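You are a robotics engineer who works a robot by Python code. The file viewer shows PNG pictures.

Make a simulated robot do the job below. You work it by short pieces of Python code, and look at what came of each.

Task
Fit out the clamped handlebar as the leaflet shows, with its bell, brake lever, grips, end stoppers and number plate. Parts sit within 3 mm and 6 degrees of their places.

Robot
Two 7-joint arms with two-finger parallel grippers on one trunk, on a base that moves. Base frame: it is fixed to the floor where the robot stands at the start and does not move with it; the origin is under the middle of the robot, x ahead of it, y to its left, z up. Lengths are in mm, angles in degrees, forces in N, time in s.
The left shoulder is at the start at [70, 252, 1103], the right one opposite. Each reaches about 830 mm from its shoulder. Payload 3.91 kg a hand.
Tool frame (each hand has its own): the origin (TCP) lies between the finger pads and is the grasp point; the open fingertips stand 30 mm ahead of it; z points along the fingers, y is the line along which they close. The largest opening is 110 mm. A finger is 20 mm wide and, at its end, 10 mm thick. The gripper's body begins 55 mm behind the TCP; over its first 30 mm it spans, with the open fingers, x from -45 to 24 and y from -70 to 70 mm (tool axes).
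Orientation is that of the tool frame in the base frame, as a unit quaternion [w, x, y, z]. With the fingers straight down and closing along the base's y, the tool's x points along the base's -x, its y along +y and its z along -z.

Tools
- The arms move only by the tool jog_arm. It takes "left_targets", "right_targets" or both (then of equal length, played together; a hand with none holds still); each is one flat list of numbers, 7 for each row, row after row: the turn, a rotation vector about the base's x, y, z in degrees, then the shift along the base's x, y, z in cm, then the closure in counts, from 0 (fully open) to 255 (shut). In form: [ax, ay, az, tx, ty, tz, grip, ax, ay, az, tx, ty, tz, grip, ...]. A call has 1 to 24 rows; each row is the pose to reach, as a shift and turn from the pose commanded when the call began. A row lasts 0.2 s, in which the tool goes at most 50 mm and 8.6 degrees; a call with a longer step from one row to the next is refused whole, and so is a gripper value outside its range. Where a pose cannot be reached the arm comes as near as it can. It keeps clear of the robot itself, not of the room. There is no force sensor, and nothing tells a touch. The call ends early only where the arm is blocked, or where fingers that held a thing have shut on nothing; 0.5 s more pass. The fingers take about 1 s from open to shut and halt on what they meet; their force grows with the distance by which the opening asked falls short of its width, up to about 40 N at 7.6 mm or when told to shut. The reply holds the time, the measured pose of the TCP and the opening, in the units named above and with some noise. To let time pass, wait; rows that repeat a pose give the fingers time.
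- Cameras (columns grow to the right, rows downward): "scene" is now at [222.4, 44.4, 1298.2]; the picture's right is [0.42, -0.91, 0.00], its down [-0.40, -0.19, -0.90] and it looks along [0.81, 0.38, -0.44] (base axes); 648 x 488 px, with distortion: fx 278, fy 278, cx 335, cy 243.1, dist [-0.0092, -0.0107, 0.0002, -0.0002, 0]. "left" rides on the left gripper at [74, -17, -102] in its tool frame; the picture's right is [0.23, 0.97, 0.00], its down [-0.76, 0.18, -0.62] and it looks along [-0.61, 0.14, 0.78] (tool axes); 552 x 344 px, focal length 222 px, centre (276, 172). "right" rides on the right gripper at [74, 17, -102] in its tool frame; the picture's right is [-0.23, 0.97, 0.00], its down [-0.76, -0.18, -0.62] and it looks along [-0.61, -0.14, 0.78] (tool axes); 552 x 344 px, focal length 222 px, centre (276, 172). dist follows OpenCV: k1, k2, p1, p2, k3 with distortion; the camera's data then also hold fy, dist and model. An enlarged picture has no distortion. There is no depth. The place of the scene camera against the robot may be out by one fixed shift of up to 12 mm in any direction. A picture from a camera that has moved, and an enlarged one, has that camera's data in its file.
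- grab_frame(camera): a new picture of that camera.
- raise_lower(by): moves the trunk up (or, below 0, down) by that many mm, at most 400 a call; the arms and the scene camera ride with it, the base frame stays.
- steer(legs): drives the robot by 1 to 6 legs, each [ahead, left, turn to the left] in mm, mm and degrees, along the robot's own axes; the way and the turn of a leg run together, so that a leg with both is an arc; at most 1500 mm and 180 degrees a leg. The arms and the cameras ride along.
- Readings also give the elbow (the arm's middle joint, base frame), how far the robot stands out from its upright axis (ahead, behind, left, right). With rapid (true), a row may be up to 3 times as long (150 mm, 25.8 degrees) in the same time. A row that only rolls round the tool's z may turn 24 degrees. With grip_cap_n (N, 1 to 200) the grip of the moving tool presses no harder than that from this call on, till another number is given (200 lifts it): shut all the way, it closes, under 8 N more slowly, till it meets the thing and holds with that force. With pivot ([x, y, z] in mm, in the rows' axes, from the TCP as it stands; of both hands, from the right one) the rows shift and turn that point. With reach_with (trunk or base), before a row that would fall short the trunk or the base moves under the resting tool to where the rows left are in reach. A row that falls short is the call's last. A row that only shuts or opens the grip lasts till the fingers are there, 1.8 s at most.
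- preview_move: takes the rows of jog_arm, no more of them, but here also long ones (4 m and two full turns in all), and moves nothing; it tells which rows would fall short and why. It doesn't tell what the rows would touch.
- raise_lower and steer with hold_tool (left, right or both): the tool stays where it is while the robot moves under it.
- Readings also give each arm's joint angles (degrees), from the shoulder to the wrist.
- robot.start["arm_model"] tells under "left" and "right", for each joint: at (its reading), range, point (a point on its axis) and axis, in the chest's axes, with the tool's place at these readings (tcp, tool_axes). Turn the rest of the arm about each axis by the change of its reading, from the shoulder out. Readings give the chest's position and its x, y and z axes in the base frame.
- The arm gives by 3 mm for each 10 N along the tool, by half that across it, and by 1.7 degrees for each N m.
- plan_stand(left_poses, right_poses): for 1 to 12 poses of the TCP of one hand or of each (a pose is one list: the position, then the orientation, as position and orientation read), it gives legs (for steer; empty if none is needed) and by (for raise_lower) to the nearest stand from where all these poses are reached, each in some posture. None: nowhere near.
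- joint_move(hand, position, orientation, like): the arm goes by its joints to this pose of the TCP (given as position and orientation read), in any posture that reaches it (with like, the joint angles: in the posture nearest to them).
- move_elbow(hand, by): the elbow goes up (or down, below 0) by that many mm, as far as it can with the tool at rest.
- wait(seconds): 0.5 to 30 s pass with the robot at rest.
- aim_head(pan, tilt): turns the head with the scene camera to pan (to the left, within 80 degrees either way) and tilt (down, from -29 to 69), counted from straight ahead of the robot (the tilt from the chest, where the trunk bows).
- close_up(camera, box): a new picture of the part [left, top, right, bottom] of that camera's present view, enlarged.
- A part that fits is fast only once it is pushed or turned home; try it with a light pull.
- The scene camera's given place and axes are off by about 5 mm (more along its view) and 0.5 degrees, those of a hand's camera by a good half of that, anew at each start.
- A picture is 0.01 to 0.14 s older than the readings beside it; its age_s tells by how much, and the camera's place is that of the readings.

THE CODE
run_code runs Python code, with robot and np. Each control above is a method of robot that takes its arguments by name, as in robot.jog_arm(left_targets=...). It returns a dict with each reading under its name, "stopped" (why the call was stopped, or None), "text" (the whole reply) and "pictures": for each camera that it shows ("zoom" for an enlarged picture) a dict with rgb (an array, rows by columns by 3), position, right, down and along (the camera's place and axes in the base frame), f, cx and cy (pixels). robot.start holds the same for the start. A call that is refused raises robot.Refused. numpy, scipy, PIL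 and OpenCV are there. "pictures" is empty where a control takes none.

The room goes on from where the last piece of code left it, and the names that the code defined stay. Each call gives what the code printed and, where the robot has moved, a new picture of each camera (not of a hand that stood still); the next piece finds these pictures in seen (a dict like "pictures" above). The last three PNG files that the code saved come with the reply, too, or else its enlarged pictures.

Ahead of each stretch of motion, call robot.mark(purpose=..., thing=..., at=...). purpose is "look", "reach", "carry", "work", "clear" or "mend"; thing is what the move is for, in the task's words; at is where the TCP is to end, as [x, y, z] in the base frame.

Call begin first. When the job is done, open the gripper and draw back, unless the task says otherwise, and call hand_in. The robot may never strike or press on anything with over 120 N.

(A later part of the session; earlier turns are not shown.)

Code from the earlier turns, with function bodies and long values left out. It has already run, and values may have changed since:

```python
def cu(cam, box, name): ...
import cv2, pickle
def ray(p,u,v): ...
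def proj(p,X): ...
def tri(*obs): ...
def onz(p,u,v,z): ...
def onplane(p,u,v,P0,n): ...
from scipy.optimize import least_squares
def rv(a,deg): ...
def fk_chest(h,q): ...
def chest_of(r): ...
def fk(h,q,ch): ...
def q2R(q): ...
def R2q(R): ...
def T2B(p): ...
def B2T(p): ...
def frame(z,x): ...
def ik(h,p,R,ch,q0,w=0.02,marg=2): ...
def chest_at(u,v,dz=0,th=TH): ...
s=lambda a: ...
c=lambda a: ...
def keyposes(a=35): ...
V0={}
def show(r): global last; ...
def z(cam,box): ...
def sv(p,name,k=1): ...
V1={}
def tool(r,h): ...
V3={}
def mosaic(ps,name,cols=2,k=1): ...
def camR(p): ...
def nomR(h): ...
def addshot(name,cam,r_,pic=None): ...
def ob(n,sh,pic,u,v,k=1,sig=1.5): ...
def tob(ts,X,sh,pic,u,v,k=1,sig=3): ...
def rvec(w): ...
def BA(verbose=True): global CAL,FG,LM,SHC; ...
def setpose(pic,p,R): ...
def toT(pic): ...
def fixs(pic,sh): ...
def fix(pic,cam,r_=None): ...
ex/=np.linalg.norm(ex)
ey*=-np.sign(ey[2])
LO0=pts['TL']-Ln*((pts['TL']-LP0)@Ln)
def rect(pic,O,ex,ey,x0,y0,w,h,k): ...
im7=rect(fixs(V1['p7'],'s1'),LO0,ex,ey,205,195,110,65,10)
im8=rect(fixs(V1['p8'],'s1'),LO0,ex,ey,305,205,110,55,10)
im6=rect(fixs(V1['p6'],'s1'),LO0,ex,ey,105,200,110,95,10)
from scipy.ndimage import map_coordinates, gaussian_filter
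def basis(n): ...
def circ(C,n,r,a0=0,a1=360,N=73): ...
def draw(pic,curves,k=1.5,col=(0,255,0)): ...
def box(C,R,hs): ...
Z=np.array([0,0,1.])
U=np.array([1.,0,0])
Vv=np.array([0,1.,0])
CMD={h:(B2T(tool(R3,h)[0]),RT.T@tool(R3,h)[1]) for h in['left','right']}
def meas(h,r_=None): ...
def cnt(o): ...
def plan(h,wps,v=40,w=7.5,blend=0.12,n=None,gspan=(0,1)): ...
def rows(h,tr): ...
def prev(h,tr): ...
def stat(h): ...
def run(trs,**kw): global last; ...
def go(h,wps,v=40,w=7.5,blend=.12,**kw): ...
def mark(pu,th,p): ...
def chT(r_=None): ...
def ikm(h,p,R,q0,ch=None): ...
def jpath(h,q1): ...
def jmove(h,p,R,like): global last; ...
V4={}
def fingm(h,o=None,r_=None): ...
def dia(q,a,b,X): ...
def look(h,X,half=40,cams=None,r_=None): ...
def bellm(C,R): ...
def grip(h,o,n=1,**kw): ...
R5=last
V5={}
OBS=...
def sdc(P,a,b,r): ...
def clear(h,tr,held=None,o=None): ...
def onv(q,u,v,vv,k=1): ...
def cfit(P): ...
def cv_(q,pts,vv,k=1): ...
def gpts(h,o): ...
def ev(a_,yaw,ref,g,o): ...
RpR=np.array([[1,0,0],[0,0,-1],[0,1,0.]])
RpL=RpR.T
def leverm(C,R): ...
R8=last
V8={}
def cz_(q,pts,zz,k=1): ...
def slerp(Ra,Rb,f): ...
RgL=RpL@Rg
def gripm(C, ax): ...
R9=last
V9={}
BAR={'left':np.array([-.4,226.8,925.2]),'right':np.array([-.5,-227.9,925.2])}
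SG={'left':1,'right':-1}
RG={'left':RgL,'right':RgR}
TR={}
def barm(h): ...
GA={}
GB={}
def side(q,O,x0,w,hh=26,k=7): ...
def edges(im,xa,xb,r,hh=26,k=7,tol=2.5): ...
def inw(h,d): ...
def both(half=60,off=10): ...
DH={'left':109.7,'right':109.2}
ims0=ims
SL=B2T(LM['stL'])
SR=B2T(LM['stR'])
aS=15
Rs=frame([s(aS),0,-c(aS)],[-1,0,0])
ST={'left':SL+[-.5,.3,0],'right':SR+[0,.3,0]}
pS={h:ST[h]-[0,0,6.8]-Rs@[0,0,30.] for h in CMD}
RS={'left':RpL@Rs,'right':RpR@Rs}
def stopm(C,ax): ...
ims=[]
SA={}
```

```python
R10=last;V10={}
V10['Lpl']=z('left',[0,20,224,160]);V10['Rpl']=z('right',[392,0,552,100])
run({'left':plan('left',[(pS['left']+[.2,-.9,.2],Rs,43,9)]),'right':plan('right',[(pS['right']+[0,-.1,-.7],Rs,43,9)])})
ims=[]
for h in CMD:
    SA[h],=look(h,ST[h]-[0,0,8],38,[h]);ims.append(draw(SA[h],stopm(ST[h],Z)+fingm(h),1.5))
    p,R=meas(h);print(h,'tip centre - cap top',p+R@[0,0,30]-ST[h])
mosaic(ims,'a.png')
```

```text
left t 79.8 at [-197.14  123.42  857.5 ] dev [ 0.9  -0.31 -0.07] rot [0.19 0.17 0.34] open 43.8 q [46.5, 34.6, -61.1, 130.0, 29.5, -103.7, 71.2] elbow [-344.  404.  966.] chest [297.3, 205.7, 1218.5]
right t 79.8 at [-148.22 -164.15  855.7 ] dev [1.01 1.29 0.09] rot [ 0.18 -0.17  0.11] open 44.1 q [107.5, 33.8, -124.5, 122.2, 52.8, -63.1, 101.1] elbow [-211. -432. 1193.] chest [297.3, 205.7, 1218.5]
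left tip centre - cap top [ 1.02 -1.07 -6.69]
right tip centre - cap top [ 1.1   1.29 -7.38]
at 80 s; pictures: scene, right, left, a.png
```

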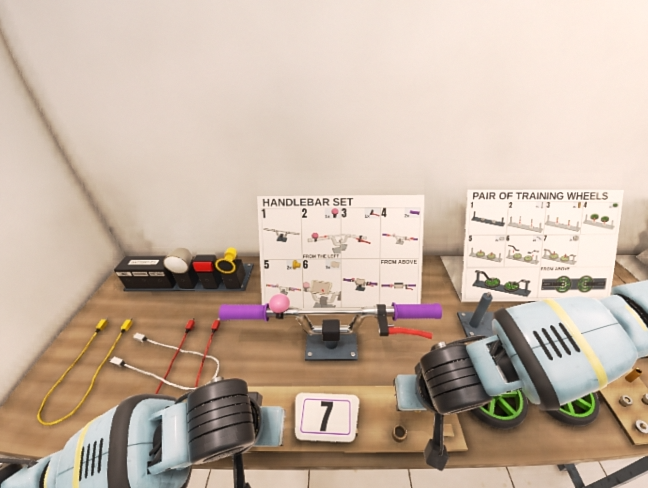

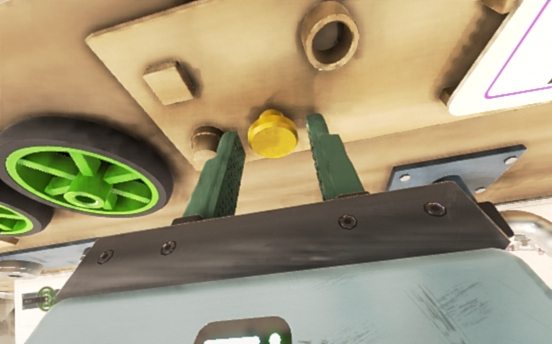

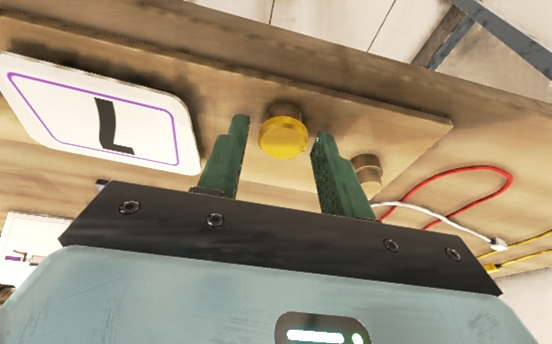

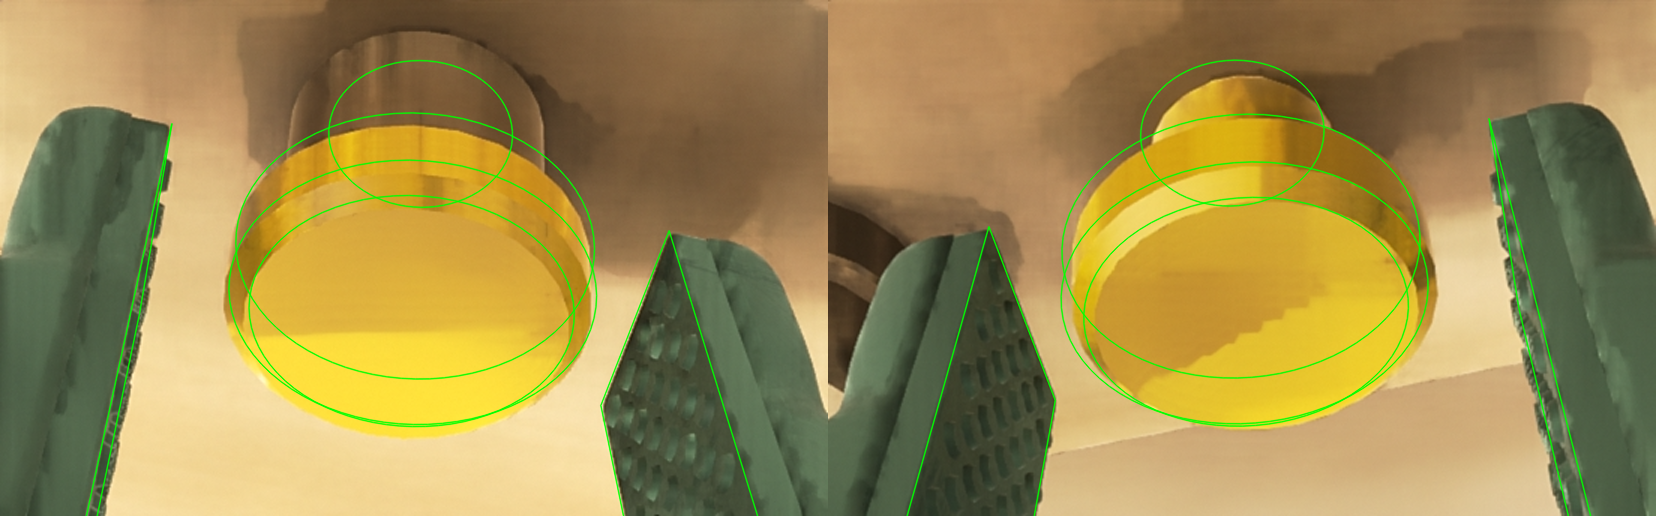

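```python
SB0={h:z(h,[230,88,340,157] if h=='left' else [217,90,327,159]) for h in CMD}
run({'left':[(CMD['left'][0]+[0,.5,.2],Rs,0)],'right':[(CMD['right'][0]+[0,-.3,.2],Rs,0)]},grip_cap_n=30)
if all(28<last[h+'_opening']<34 for h in CMD):
    mark('carry','end stoppers',[-8,261,925])
    run({h:plan(h,[(CMD[h][0]+[0,0,32],None,0,12)]) for h in CMD})
SB1={h:z(h,[230,88,340,157] if h=='left' else [217,90,327,159]) for h in CMD}
mosaic([SB0['left'],SB0['right'],SB1['left'],SB1['right']],'a.png')
axS=Rs.T@Z;gS=np.array([0,0,30.])+7*axS+[.4,0,0]
heldS=np.concatenate(stopm(gS,axS)+[circ(gS-27*axS,axS,8)])
for h in CMD:
    sg=SG[h];pon=BAR[h]+[0,sg*(4+10+27),0]-RS[h]@gS
    OBS.pop('stL' if sg>0 else 'stR',None)
    TR[h]=plan(h,[([-135,sg*245,915],rv(U,-sg*45)@Rs,0),([-60,sg*312,924],rv(U,-sg*82)@Rs,0),(pon+[0,sg*16,0],RS[h],0),(pon,RS[h],0,12)],w=7.5,n=17)
    clear(h,TR[h],heldS,32);prev(h,TR[h])
```

```text
left t 80.7 at [-197.86  125.13  857.9 ] dev [0.18 0.9  0.13] rot [0.19 0.17 0.34] open 31.7 q [46.5, 34.8, -61.0, 130.1, 29.6, -103.7, 71.2] elbow [-344.  406.  966.] chest [297.3, 205.8, 1218.4]
right t 80.7 at [-148.8  -165.76  855.6 ] dev [ 0.43 -0.02 -0.21] rot [ 0.18 -0.17  0.11] open 31.0 q [107.5, 34.0, -124.6, 122.2, 52.8, -63.1, 101.0] elbow [-213. -431. 1194.] chest [297.3, 205.8, 1218.4]
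left t 82.2 at [-199.07  124.8   889.9 ] dev [-1.03  0.57  0.13] rot [0.19 0.17 0.34] open 31.7 q [48.7, 33.8, -58.4, 133.4, 33.2, -109.1, 72.0] elbow [-330.  405.  974.] chest [297.3, 205.8, 1218.4]
right t 82.2 at [-149.16 -165.98  887.5 ] dev [ 0.07 -0.24 -0.31] rot [ 0.18 -0.17  0.11] open 31.0 q [111.1, 35.6, -122.4, 125.4, 57.1, -65.3, 99.5] elbow [-217. -438. 1216.] chest [297.3, 205.8, 1218.4]
17 rows {'bar': (31.8, 17), 'gL': (27.4, 17), 'pegL': (27.8, 4), '*bar': (13.5, 17), '*gL': (9.8, 17), '*pegL': (24.5, 5), '*tray': (34.6, 1)}
every row is in reach
17 rows {'bar': (32.7, 17), 'wheel': (39.3, 17), 'post': (17.1, 17), 'gR': (27.5, 17), 'pegR': (29.4, 2), '*bar': (14.4, 17), '*gR': (9.9, 17), '*pegR': (23.5, 3), '*table': (39.1, 1), '*tray': (32.6, 1)}
every row is in reach
at 82 s; pictures: scene, right, left, a.png
```

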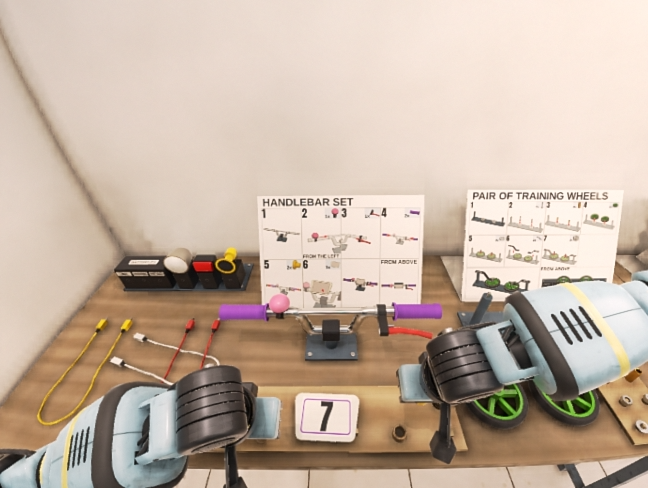

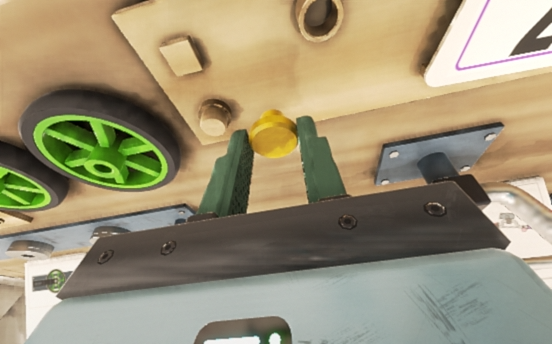

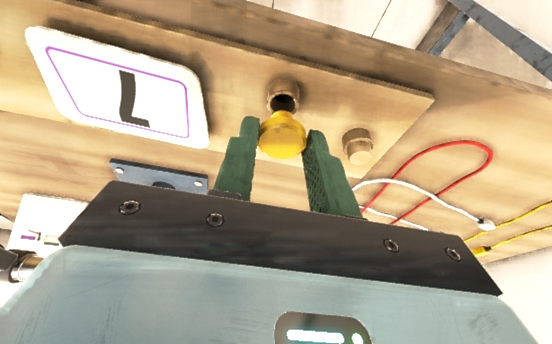

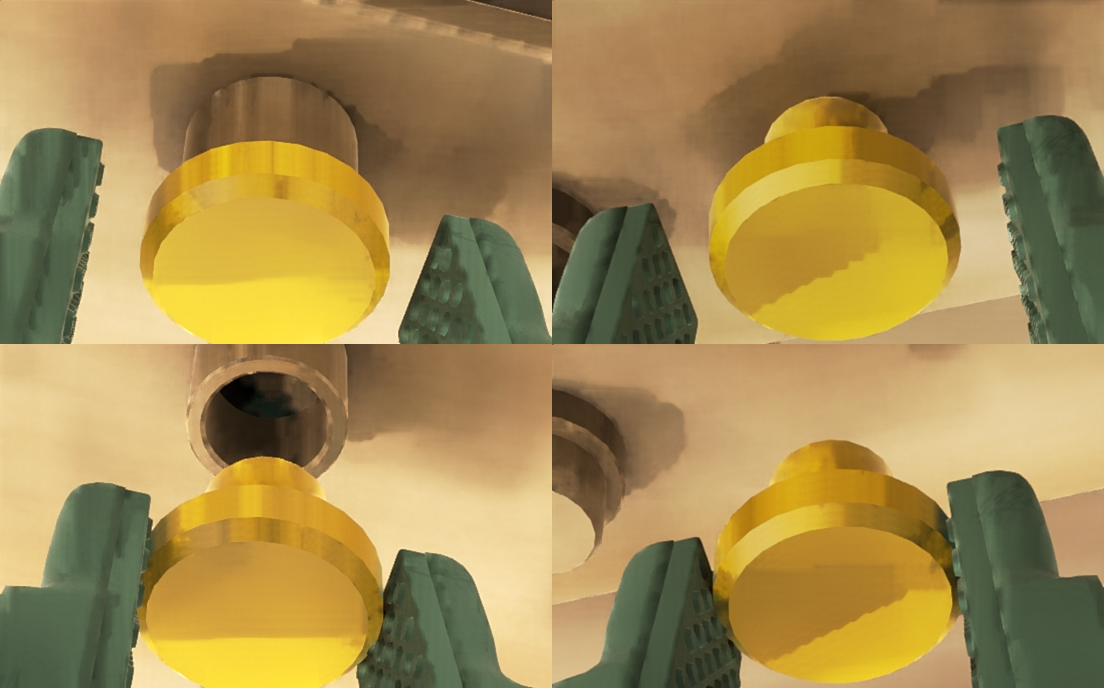

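```python
run(TR)
ims=[];ims2=[]
for h in CMD:
    sg=SG[h];p,R=meas(h);m=stopm(p+R@gS,R@axS)+gripm(BAR[h]+[0,sg*3.5,0],[0,sg,0])[:2]
    GA[h],=look(h,BAR[h]+[0,sg*15,0],52,[h]);GB[h],=look(h,BAR[h]+[0,sg*20,0],40,['scene'])
    ims+=[draw(GA[h],m,1.4),draw(GB[h],m,1)]
    for q in(GA[h],GB[h]):
        im,e=side(q,BAR[h].copy(),-30 if sg>0 else -70,100,22,9)
        ims2.append(im if sg>0 else im[:,::-1]);print(e)
mosaic(ims,'a.png');mosaic(ims2,'b.png',cols=1)
```

```text
left t 86.1 at [ -7.09 290.65 924.5 ] dev [ 0.69  0.77 -0.7 ] rot [-0.08  0.24  0.06] open 31.7 q [42.4, 38.1, -17.8, 63.1, 133.1, -78.3, -6.6] elbow [-357.  435.  981.] chest [296.4, 206.1, 1220.1]
right t 86.1 at [  -7.78 -291.31  923.2 ] dev [ 0.1  -0.33 -2.  ] rot [ 0.24 -0.06  0.03] open 31.0 q [53.1, 47.5, -49.4, 65.5, 158.4, -67.0, -18.8] elbow [-346. -496. 1027.] chest [296.4, 206.1, 1220.1]
[ 0.19 -0.    0.98]
[ 0.79 -0.    0.62]
[ 0.15 -0.    0.99]
[ 0.79 -0.    0.62]
at 86 s; pictures: scene, right, left, a.png, b.png
```

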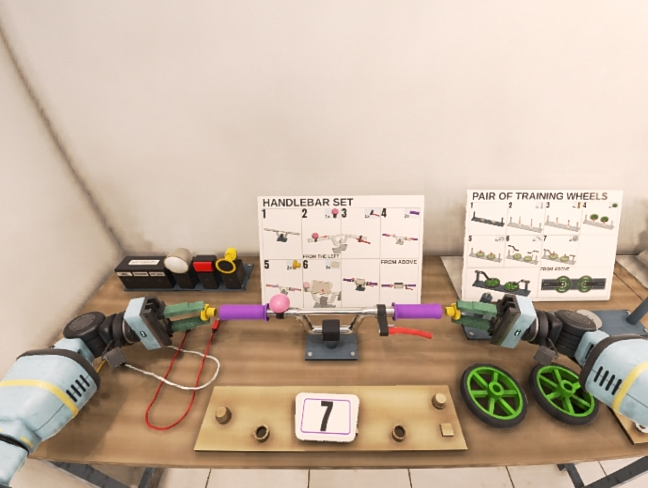

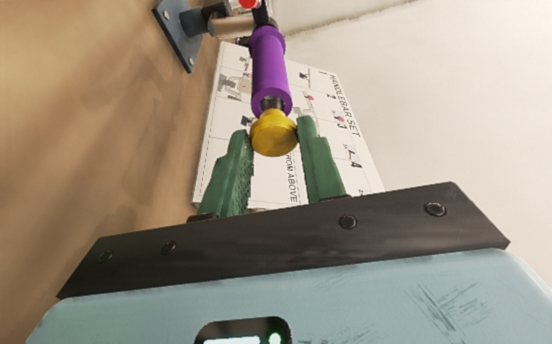

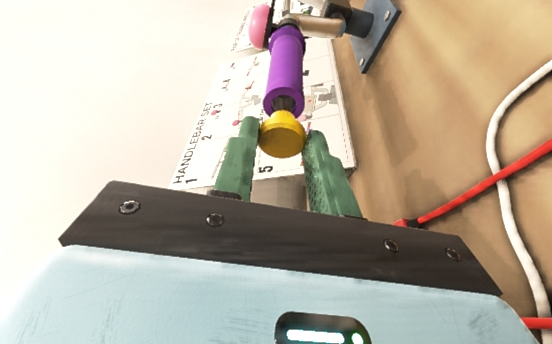

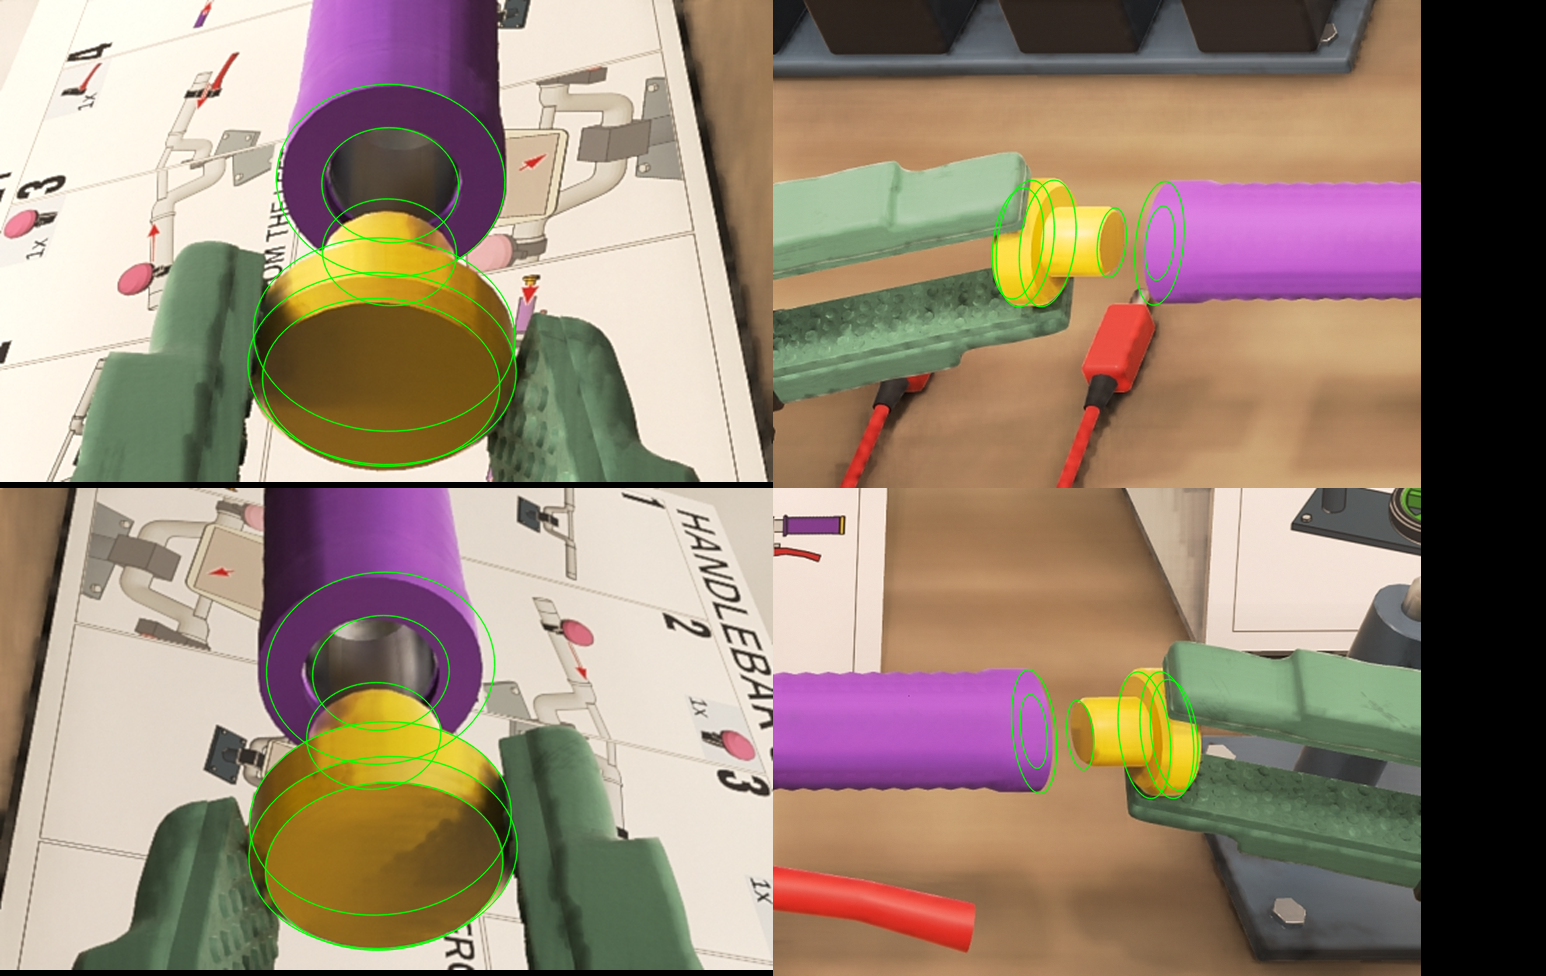

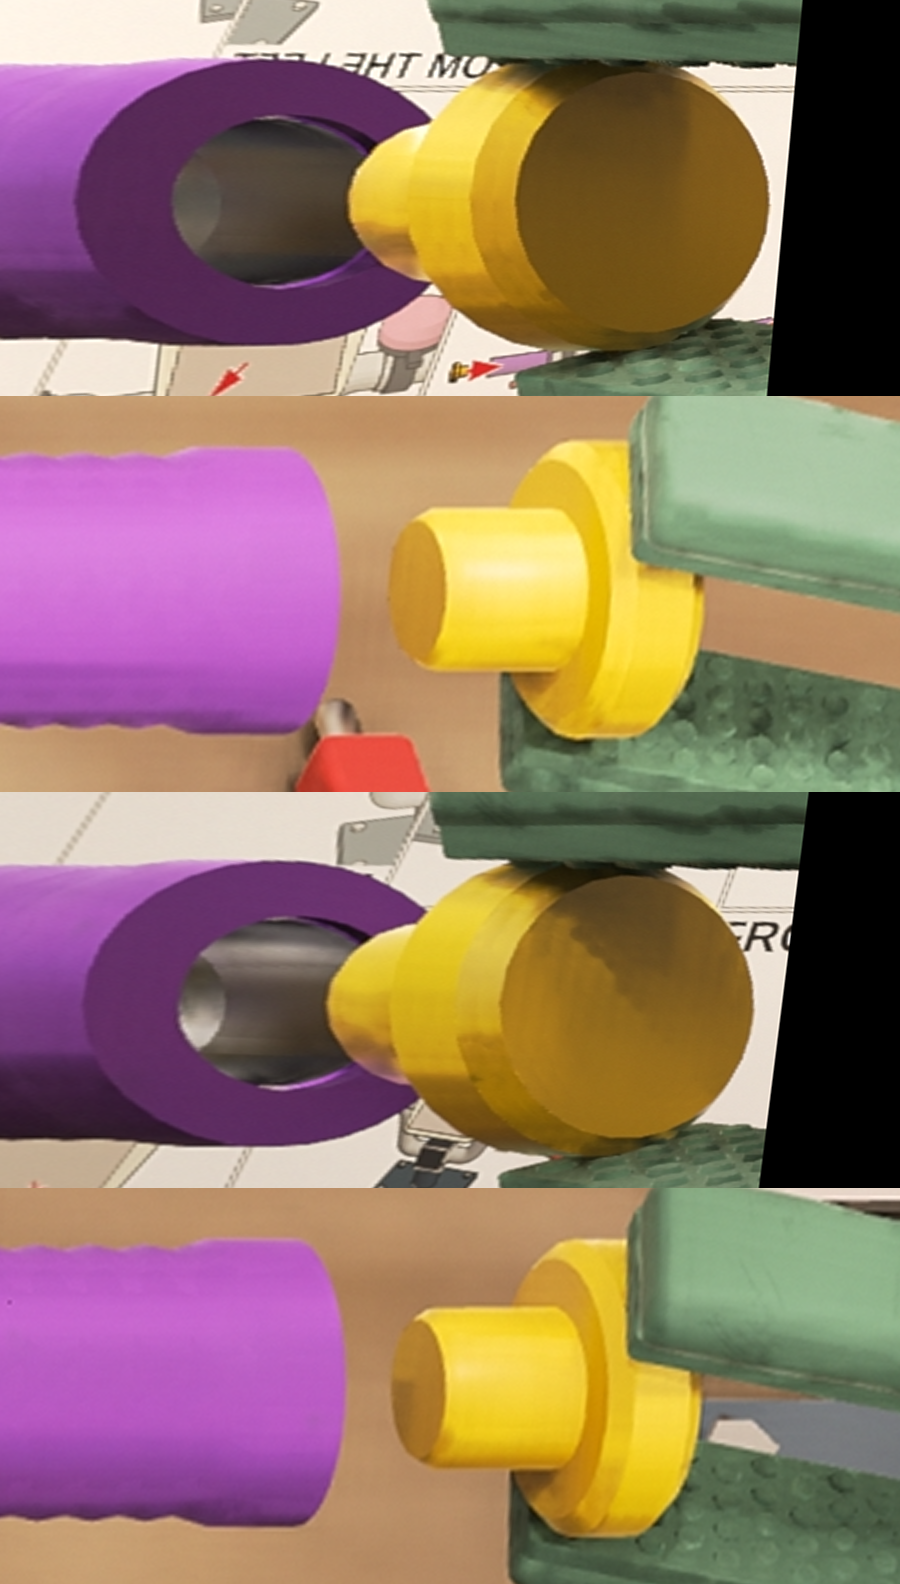

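```python
P0={'left':CMD['left'][0]+[-.15,0,0],'right':CMD['right'][0]+[.3,0,.4]};DH={'left':29.3,'right':28.6}
run({h:plan(h,[(inw(h,7),None,0,5),(inw(h,23),None,0,4)]) for h in CMD},grip_cap_n=200)
if all(abs((meas(h)[0]-CMD[h][0])[1])<2.5 for h in CMD):
    mark('work','end stoppers',inw('left',29.3))
    run({h:plan(h,[(inw(h,DH[h]+4.5),None,0,2.5)]) for h in CMD})
def sides():
    o=[]
    for h in CMD:
        sg=SG[h];q,=look(h,BAR[h]+[0,sg*5,0],40,['scene'])
        im,e=side(q,BAR[h].copy(),-30 if sg>0 else -40,70,22,10);o.append(im if sg>0 else im[:,::-1])
    return o
s0_=sides();mosaic(s0_,'a.png')
```

```text
left t 88.1 at [ -7.71 267.26 925.8 ] dev [0.22 0.38 0.6 ] rot [-0.08 -0.    0.14] open 31.3 q [41.3, 37.1, -18.2, 67.3, 132.2, -74.8, -5.4] elbow [-361.  434.  976.] chest [298.4, 207.2, 1217.7]
right t 88.1 at [  -8.34 -268.98  925.5 ] dev [-0.76 -1.   -0.1 ] rot [ 0.24 -0.06  0.03] open 31.1 q [46.9, 42.1, -35.6, 68.9, 145.3, -66.5, -11.4] elbow [-356. -477. 1000.] chest [298.4, 207.2, 1217.7]
left t 89.5 at [ -7.43 260.21 925.1 ] dev [ 0.5   4.13 -0.1 ] rot [-0.08 -0.    0.14] open 31.3 q [40.9, 36.6, -18.3, 67.9, 131.9, -74.0, -5.2] elbow [-363.  429.  976.] chest [297.4, 205.9, 1219.2]
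right t 89.5 at [  -7.5  -261.98  924.1 ] dev [ 0.07 -4.1  -1.5 ] rot [-0.08  0.02 -0.13] open 31.1 q [45.5, 40.7, -32.8, 69.8, 142.1, -66.3, -9.8] elbow [-357. -471.  991.] chest [297.4, 205.9, 1219.2]
at 90 s; pictures: scene, right, left, a.png
```

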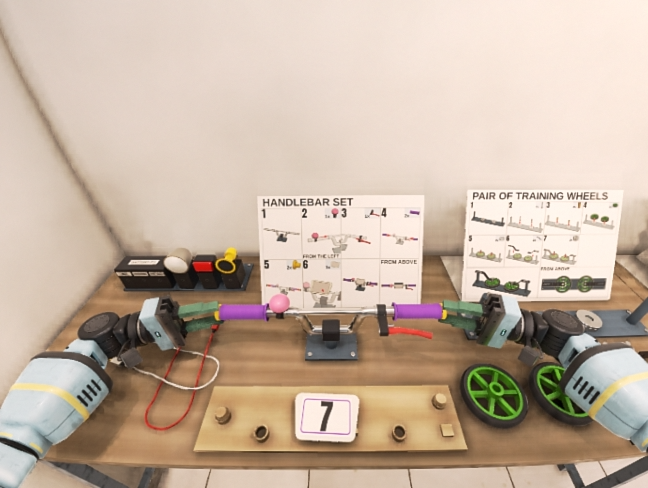

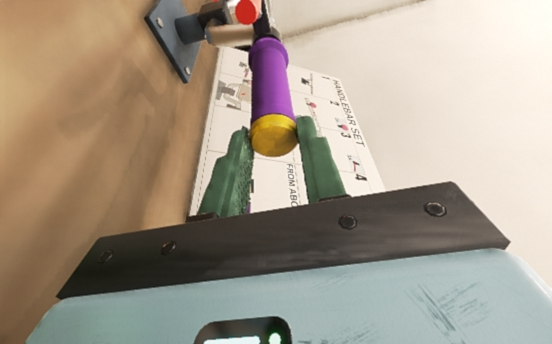

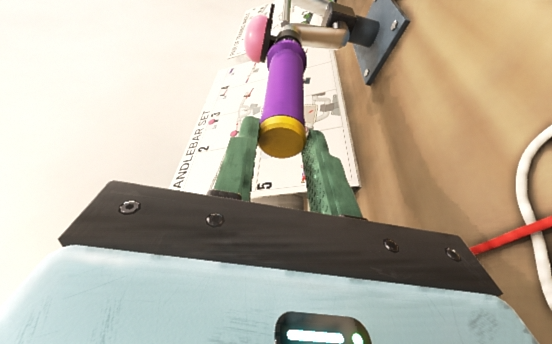

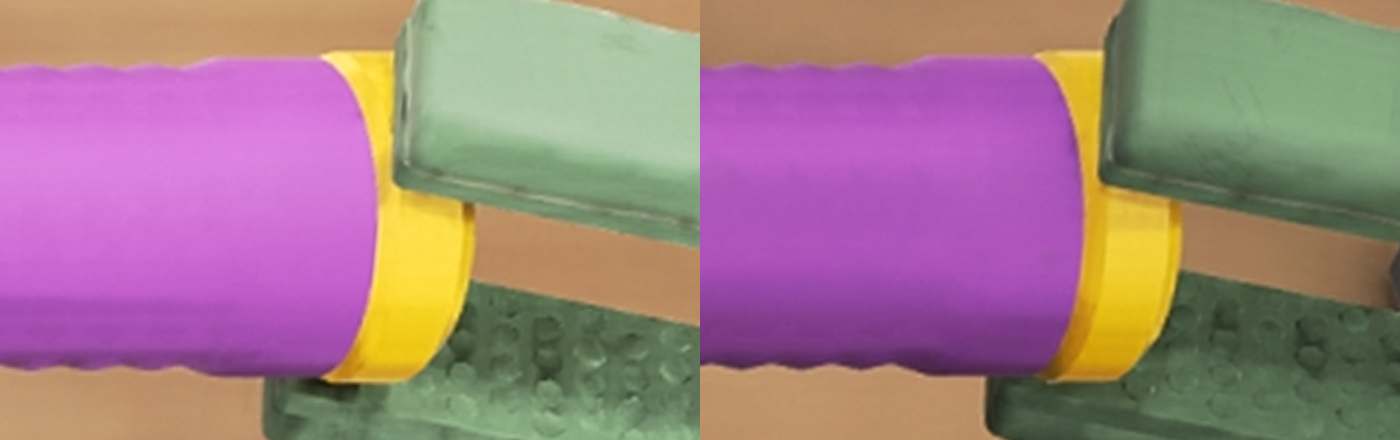

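```python
DH={'left':29.8,'right':29.3}
run({h:plan(h,[(inw(h,DH[h]-1.8),None,0,3)]) for h in CMD})
s1_=sides();mosaic(s0_+s1_,'a.png')
zp=828.3
def top(q,zz=zp,k=6): return rect(q,np.array([0,0,zz]),-Vv,-U,-80,110,150,110,k)
qs,=look('right',[-165,5,zp],85,['scene'])
mosaic([top(qs),top(fix(V10['Lpl'],'left',R10)),top(fixs(V0['plate'],'s0')),top(fixs(V4['plate'],'l4'))],'b.png')
sv(V10['Lpl'],'c.png',2)
```

```text
left t 90.4 at [ -7.33 260.19 925.1 ] dev [ 0.6 -1.7 -0.1] rot [-0.33  0.16 -0.04] open 31.3 q [41.0, 36.5, -18.3, 67.6, 131.9, -74.3, -5.2] elbow [-359.  429.  971.] chest [297.6, 205.8, 1219.2]
right t 90.4 at [  -7.41 -262.01  924.  ] dev [ 0.17  1.47 -1.6 ] rot [-0.04 -0.16 -0.13] open 31.1 q [45.5, 40.6, -32.7, 69.6, 142.1, -66.5, -9.8] elbow [-357. -471.  991.] chest [297.6, 205.8, 1219.2]
at 90 s; pictures: scene, a.png, b.png, c.png
```

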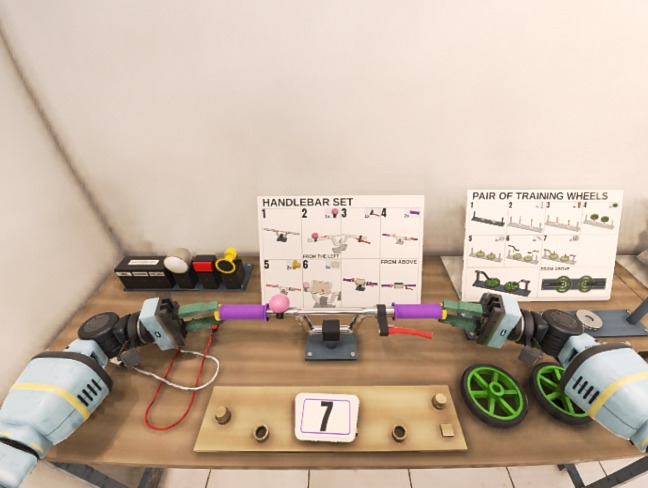

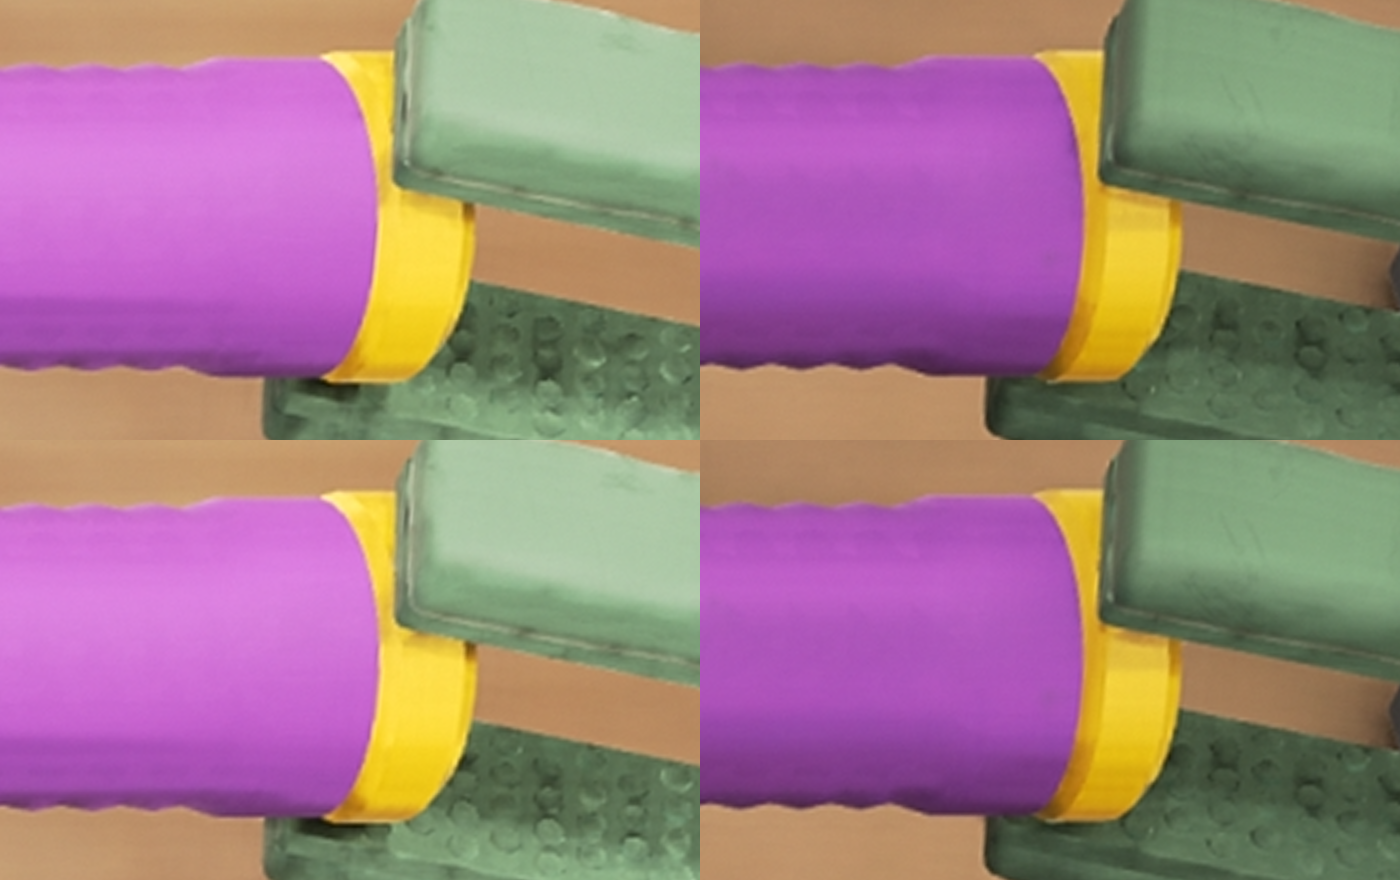

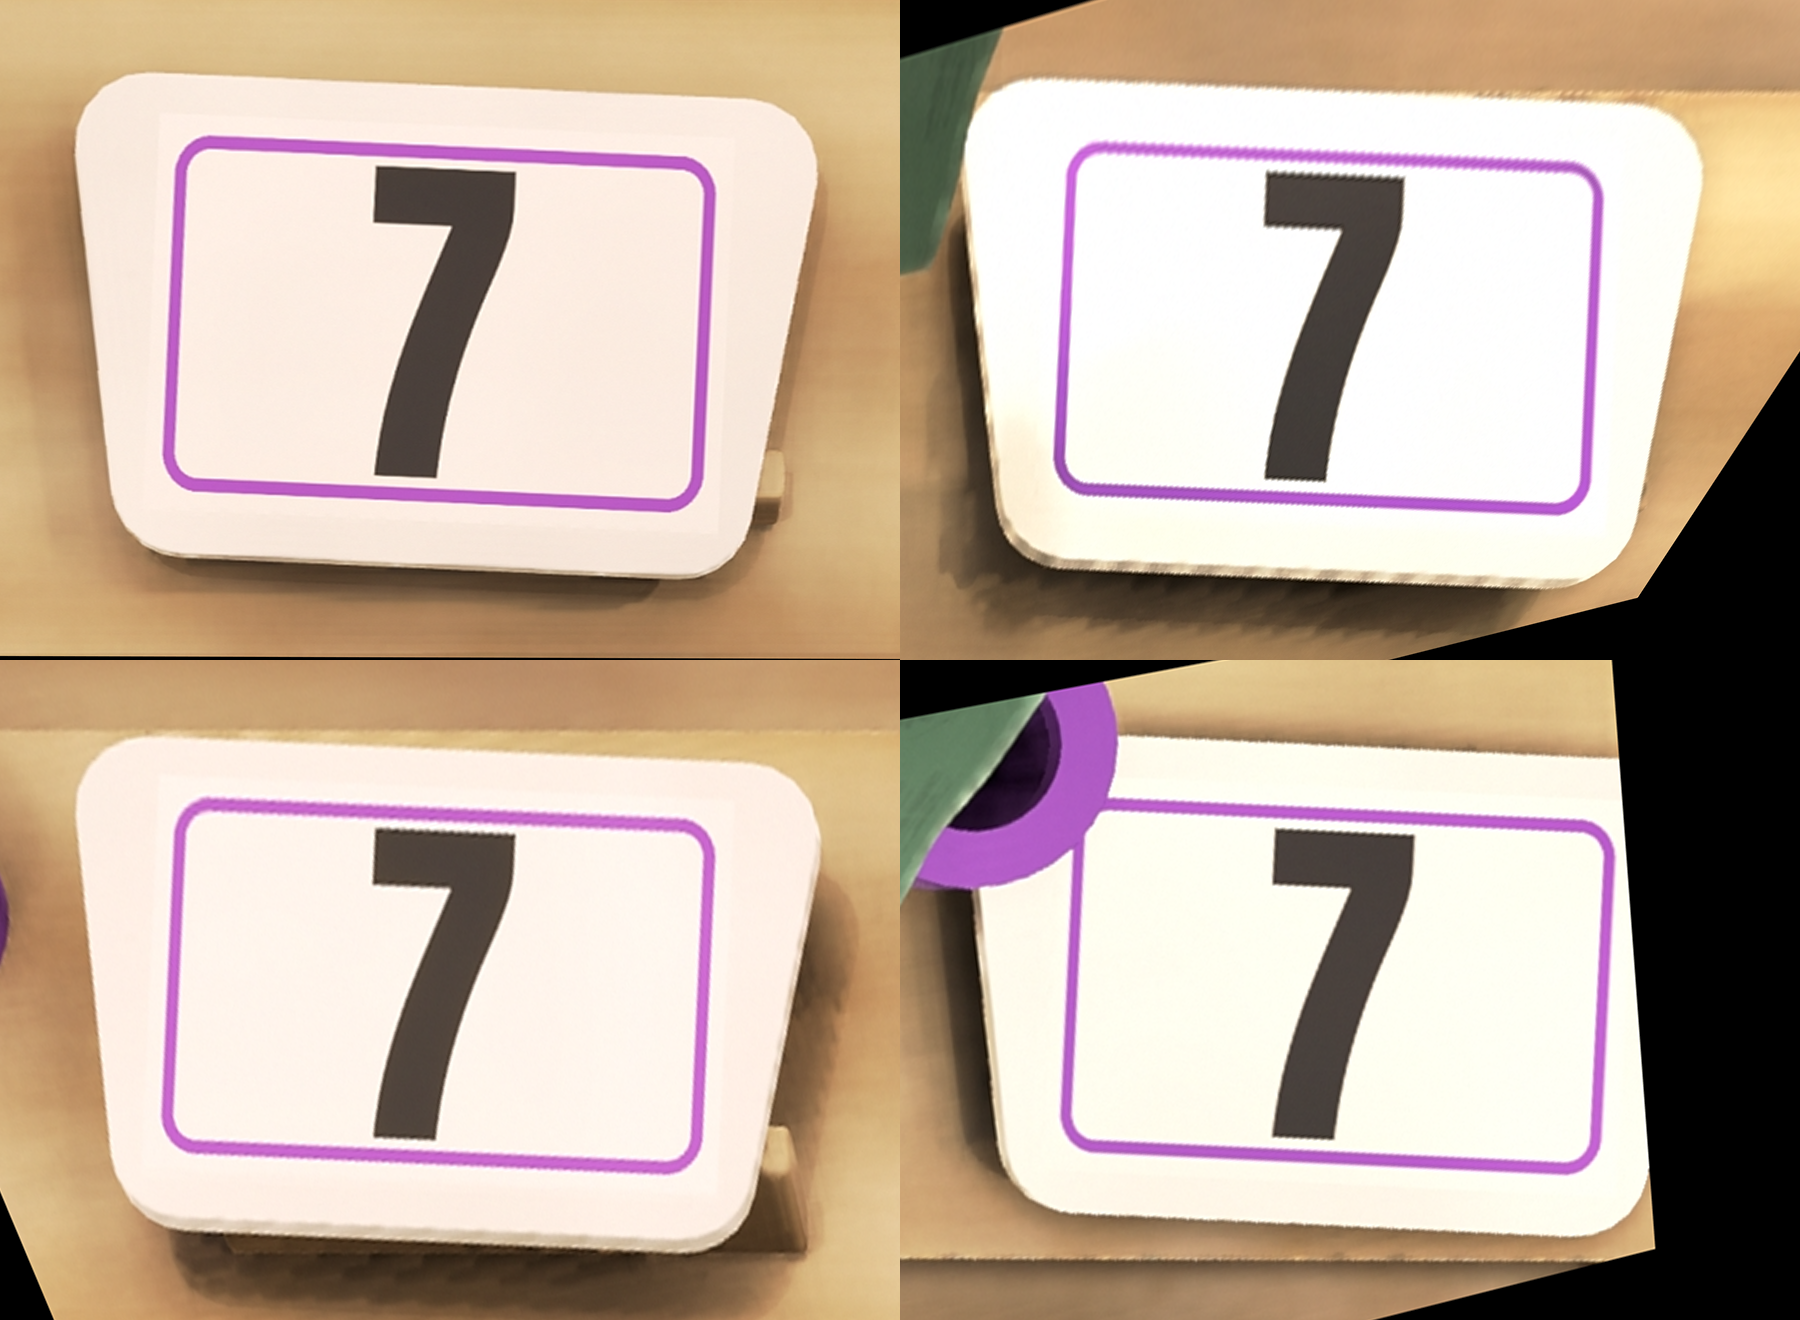

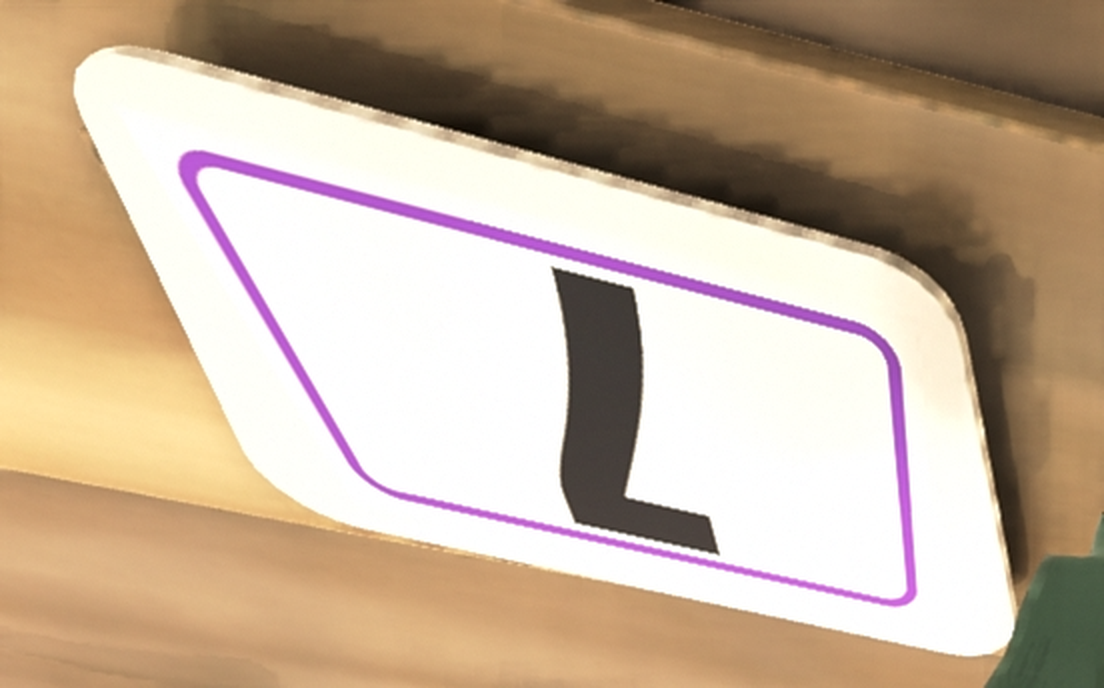

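```python
def fitline(im,a,b,w=6):
    g=gaussian_filter(im.astype(float).mean(2),1.0);a=np.array(a,float);b=np.array(b,float);d=(b-a)/np.linalg.norm(b-a);n=np.array([-d[1],d[0]]);P=[]
    ts=np.linspace(-w,w,8*w+1)
    for f in np.linspace(.12,.88,30):
        c0=a+f*(b-a);X=c0+ts[:,None]*n;v=map_coordinates(g,[X[:,1]-.5,X[:,0]-.5],order=3,prefilter=False);P.append(c0+ts[np.argmin(v)]*n)
    P=np.array(P)
    for _ in range(2):
        m=P.mean(0);nn=np.linalg.svd(P-m)[2][1];e=np.abs((P-m)@nn);P=P[e<=np.percentile(e,85)]
    return np.r_[nn,-nn@m]
def quad(im,C,w=5):
    L=[fitline(im,C[i],C[(i+1)%4],w) for i in range(4)];o=[]
    for i in range(4):
        x=np.cross(L[i-1],L[i]);o.append(x[:2]/x[2])
    o=np.array(o);return o.mean(0),(o[1]-o[0]+o[2]-o[3])/2,(o[0]-o[3]+o[1]-o[2])/2
for nm,P6,P7,P8 in [('s1',fixs(V1['p6'],'s1'),fixs(V1['p7'],'s1'),fixs(V1['p8'],'s1')),('s3',fixs(V3['p6'],'s3'),fixs(V3['p7'],'s3'),fixs(V3['p8'],'s3'))]:
    ims=[rect(P6,LO0,ex,ey,105,200,110,95,10),rect(P7,LO0,ex,ey,205,195,110,65,10),rect(P8,LO0,ex,ey,305,205,110,55,10)]
    res=[]
    for im,ref,C in zip(ims,[im6,im7,im8],[[(342,186),(760,250),(699,530),(281,467)],[(471,182),(647,208),(621,327),(444,299)],[(461,243),(642,243),(640,337),(460,337)]]):
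        C=np.array(C);x0,y0=C.min(0)-30;x1,y1=C.max(0)+30
        mm=cv2.matchTemplate(im,ref[y0:y1,x0:x1],cv2.TM_CCOEFF_NORMED);off=np.array(cv2.minMaxLoc(mm)[3])-[x0,y0]
        r_=quad(im,C+off,4);res.append(r_);print(nm,off,r_[0]-off,r_[1],r_[2])
    def f(x):
        t,r,az,el=x;o=[]
        for (cc,w_,h_) in res[:2]:
            k=w_[0]/c(az);o+=[k*s(az)*s(el)-w_[1],k*r*c(t)*s(az)-h_[0],k*r*(c(t)*c(az)*s(el)+s(t)*c(el))+h_[1]]
        cc,w_,h_=res[2];o+=[w_[0]*r*c(t)+h_[1],(np.tan(np.radians(az))/s(el)-.475)*100]
        return o
    so=least_squares(f,[42,.68,15,35]);print(so.x,so.fun)
sv(im7[120:540,380:720],'a.png',3);sv(im8[170:400,380:800],'b.png',3)
```

```text
s1 [ 7 -5] [520.4  358.46] [418.17  64.01] [  58.87 -279.76]
s1 [ 7 -5] [544.99 254.39] [177.17  27.12] [  25.49 -118.62]
s1 [ 7 -5] [551.1  290.46] [179.7    0.18] [  1.1 -93.1]
[40.21  0.68 15.14 34.54] [ 0.14 -0.11  0.03  0.06 -0.59 -0.08  0.23  0.22]
s3 [9 0] [520.4  358.93] [416.72  63.44] [  57.95 -279.31]
s3 [ 7 -1] [544.57 254.82] [176.56  26.73] [  25.01 -118.33]
s3 [ 4 -2] [551.62 290.7 ] [178.99   0.87] [  0.81 -91.6 ]
[40.92  0.68 15.11 34.41] [ 0.12 -0.21 -0.    0.19 -0.55  0.    0.28  0.27]
at 90 s; pictures: a.png, b.png
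```

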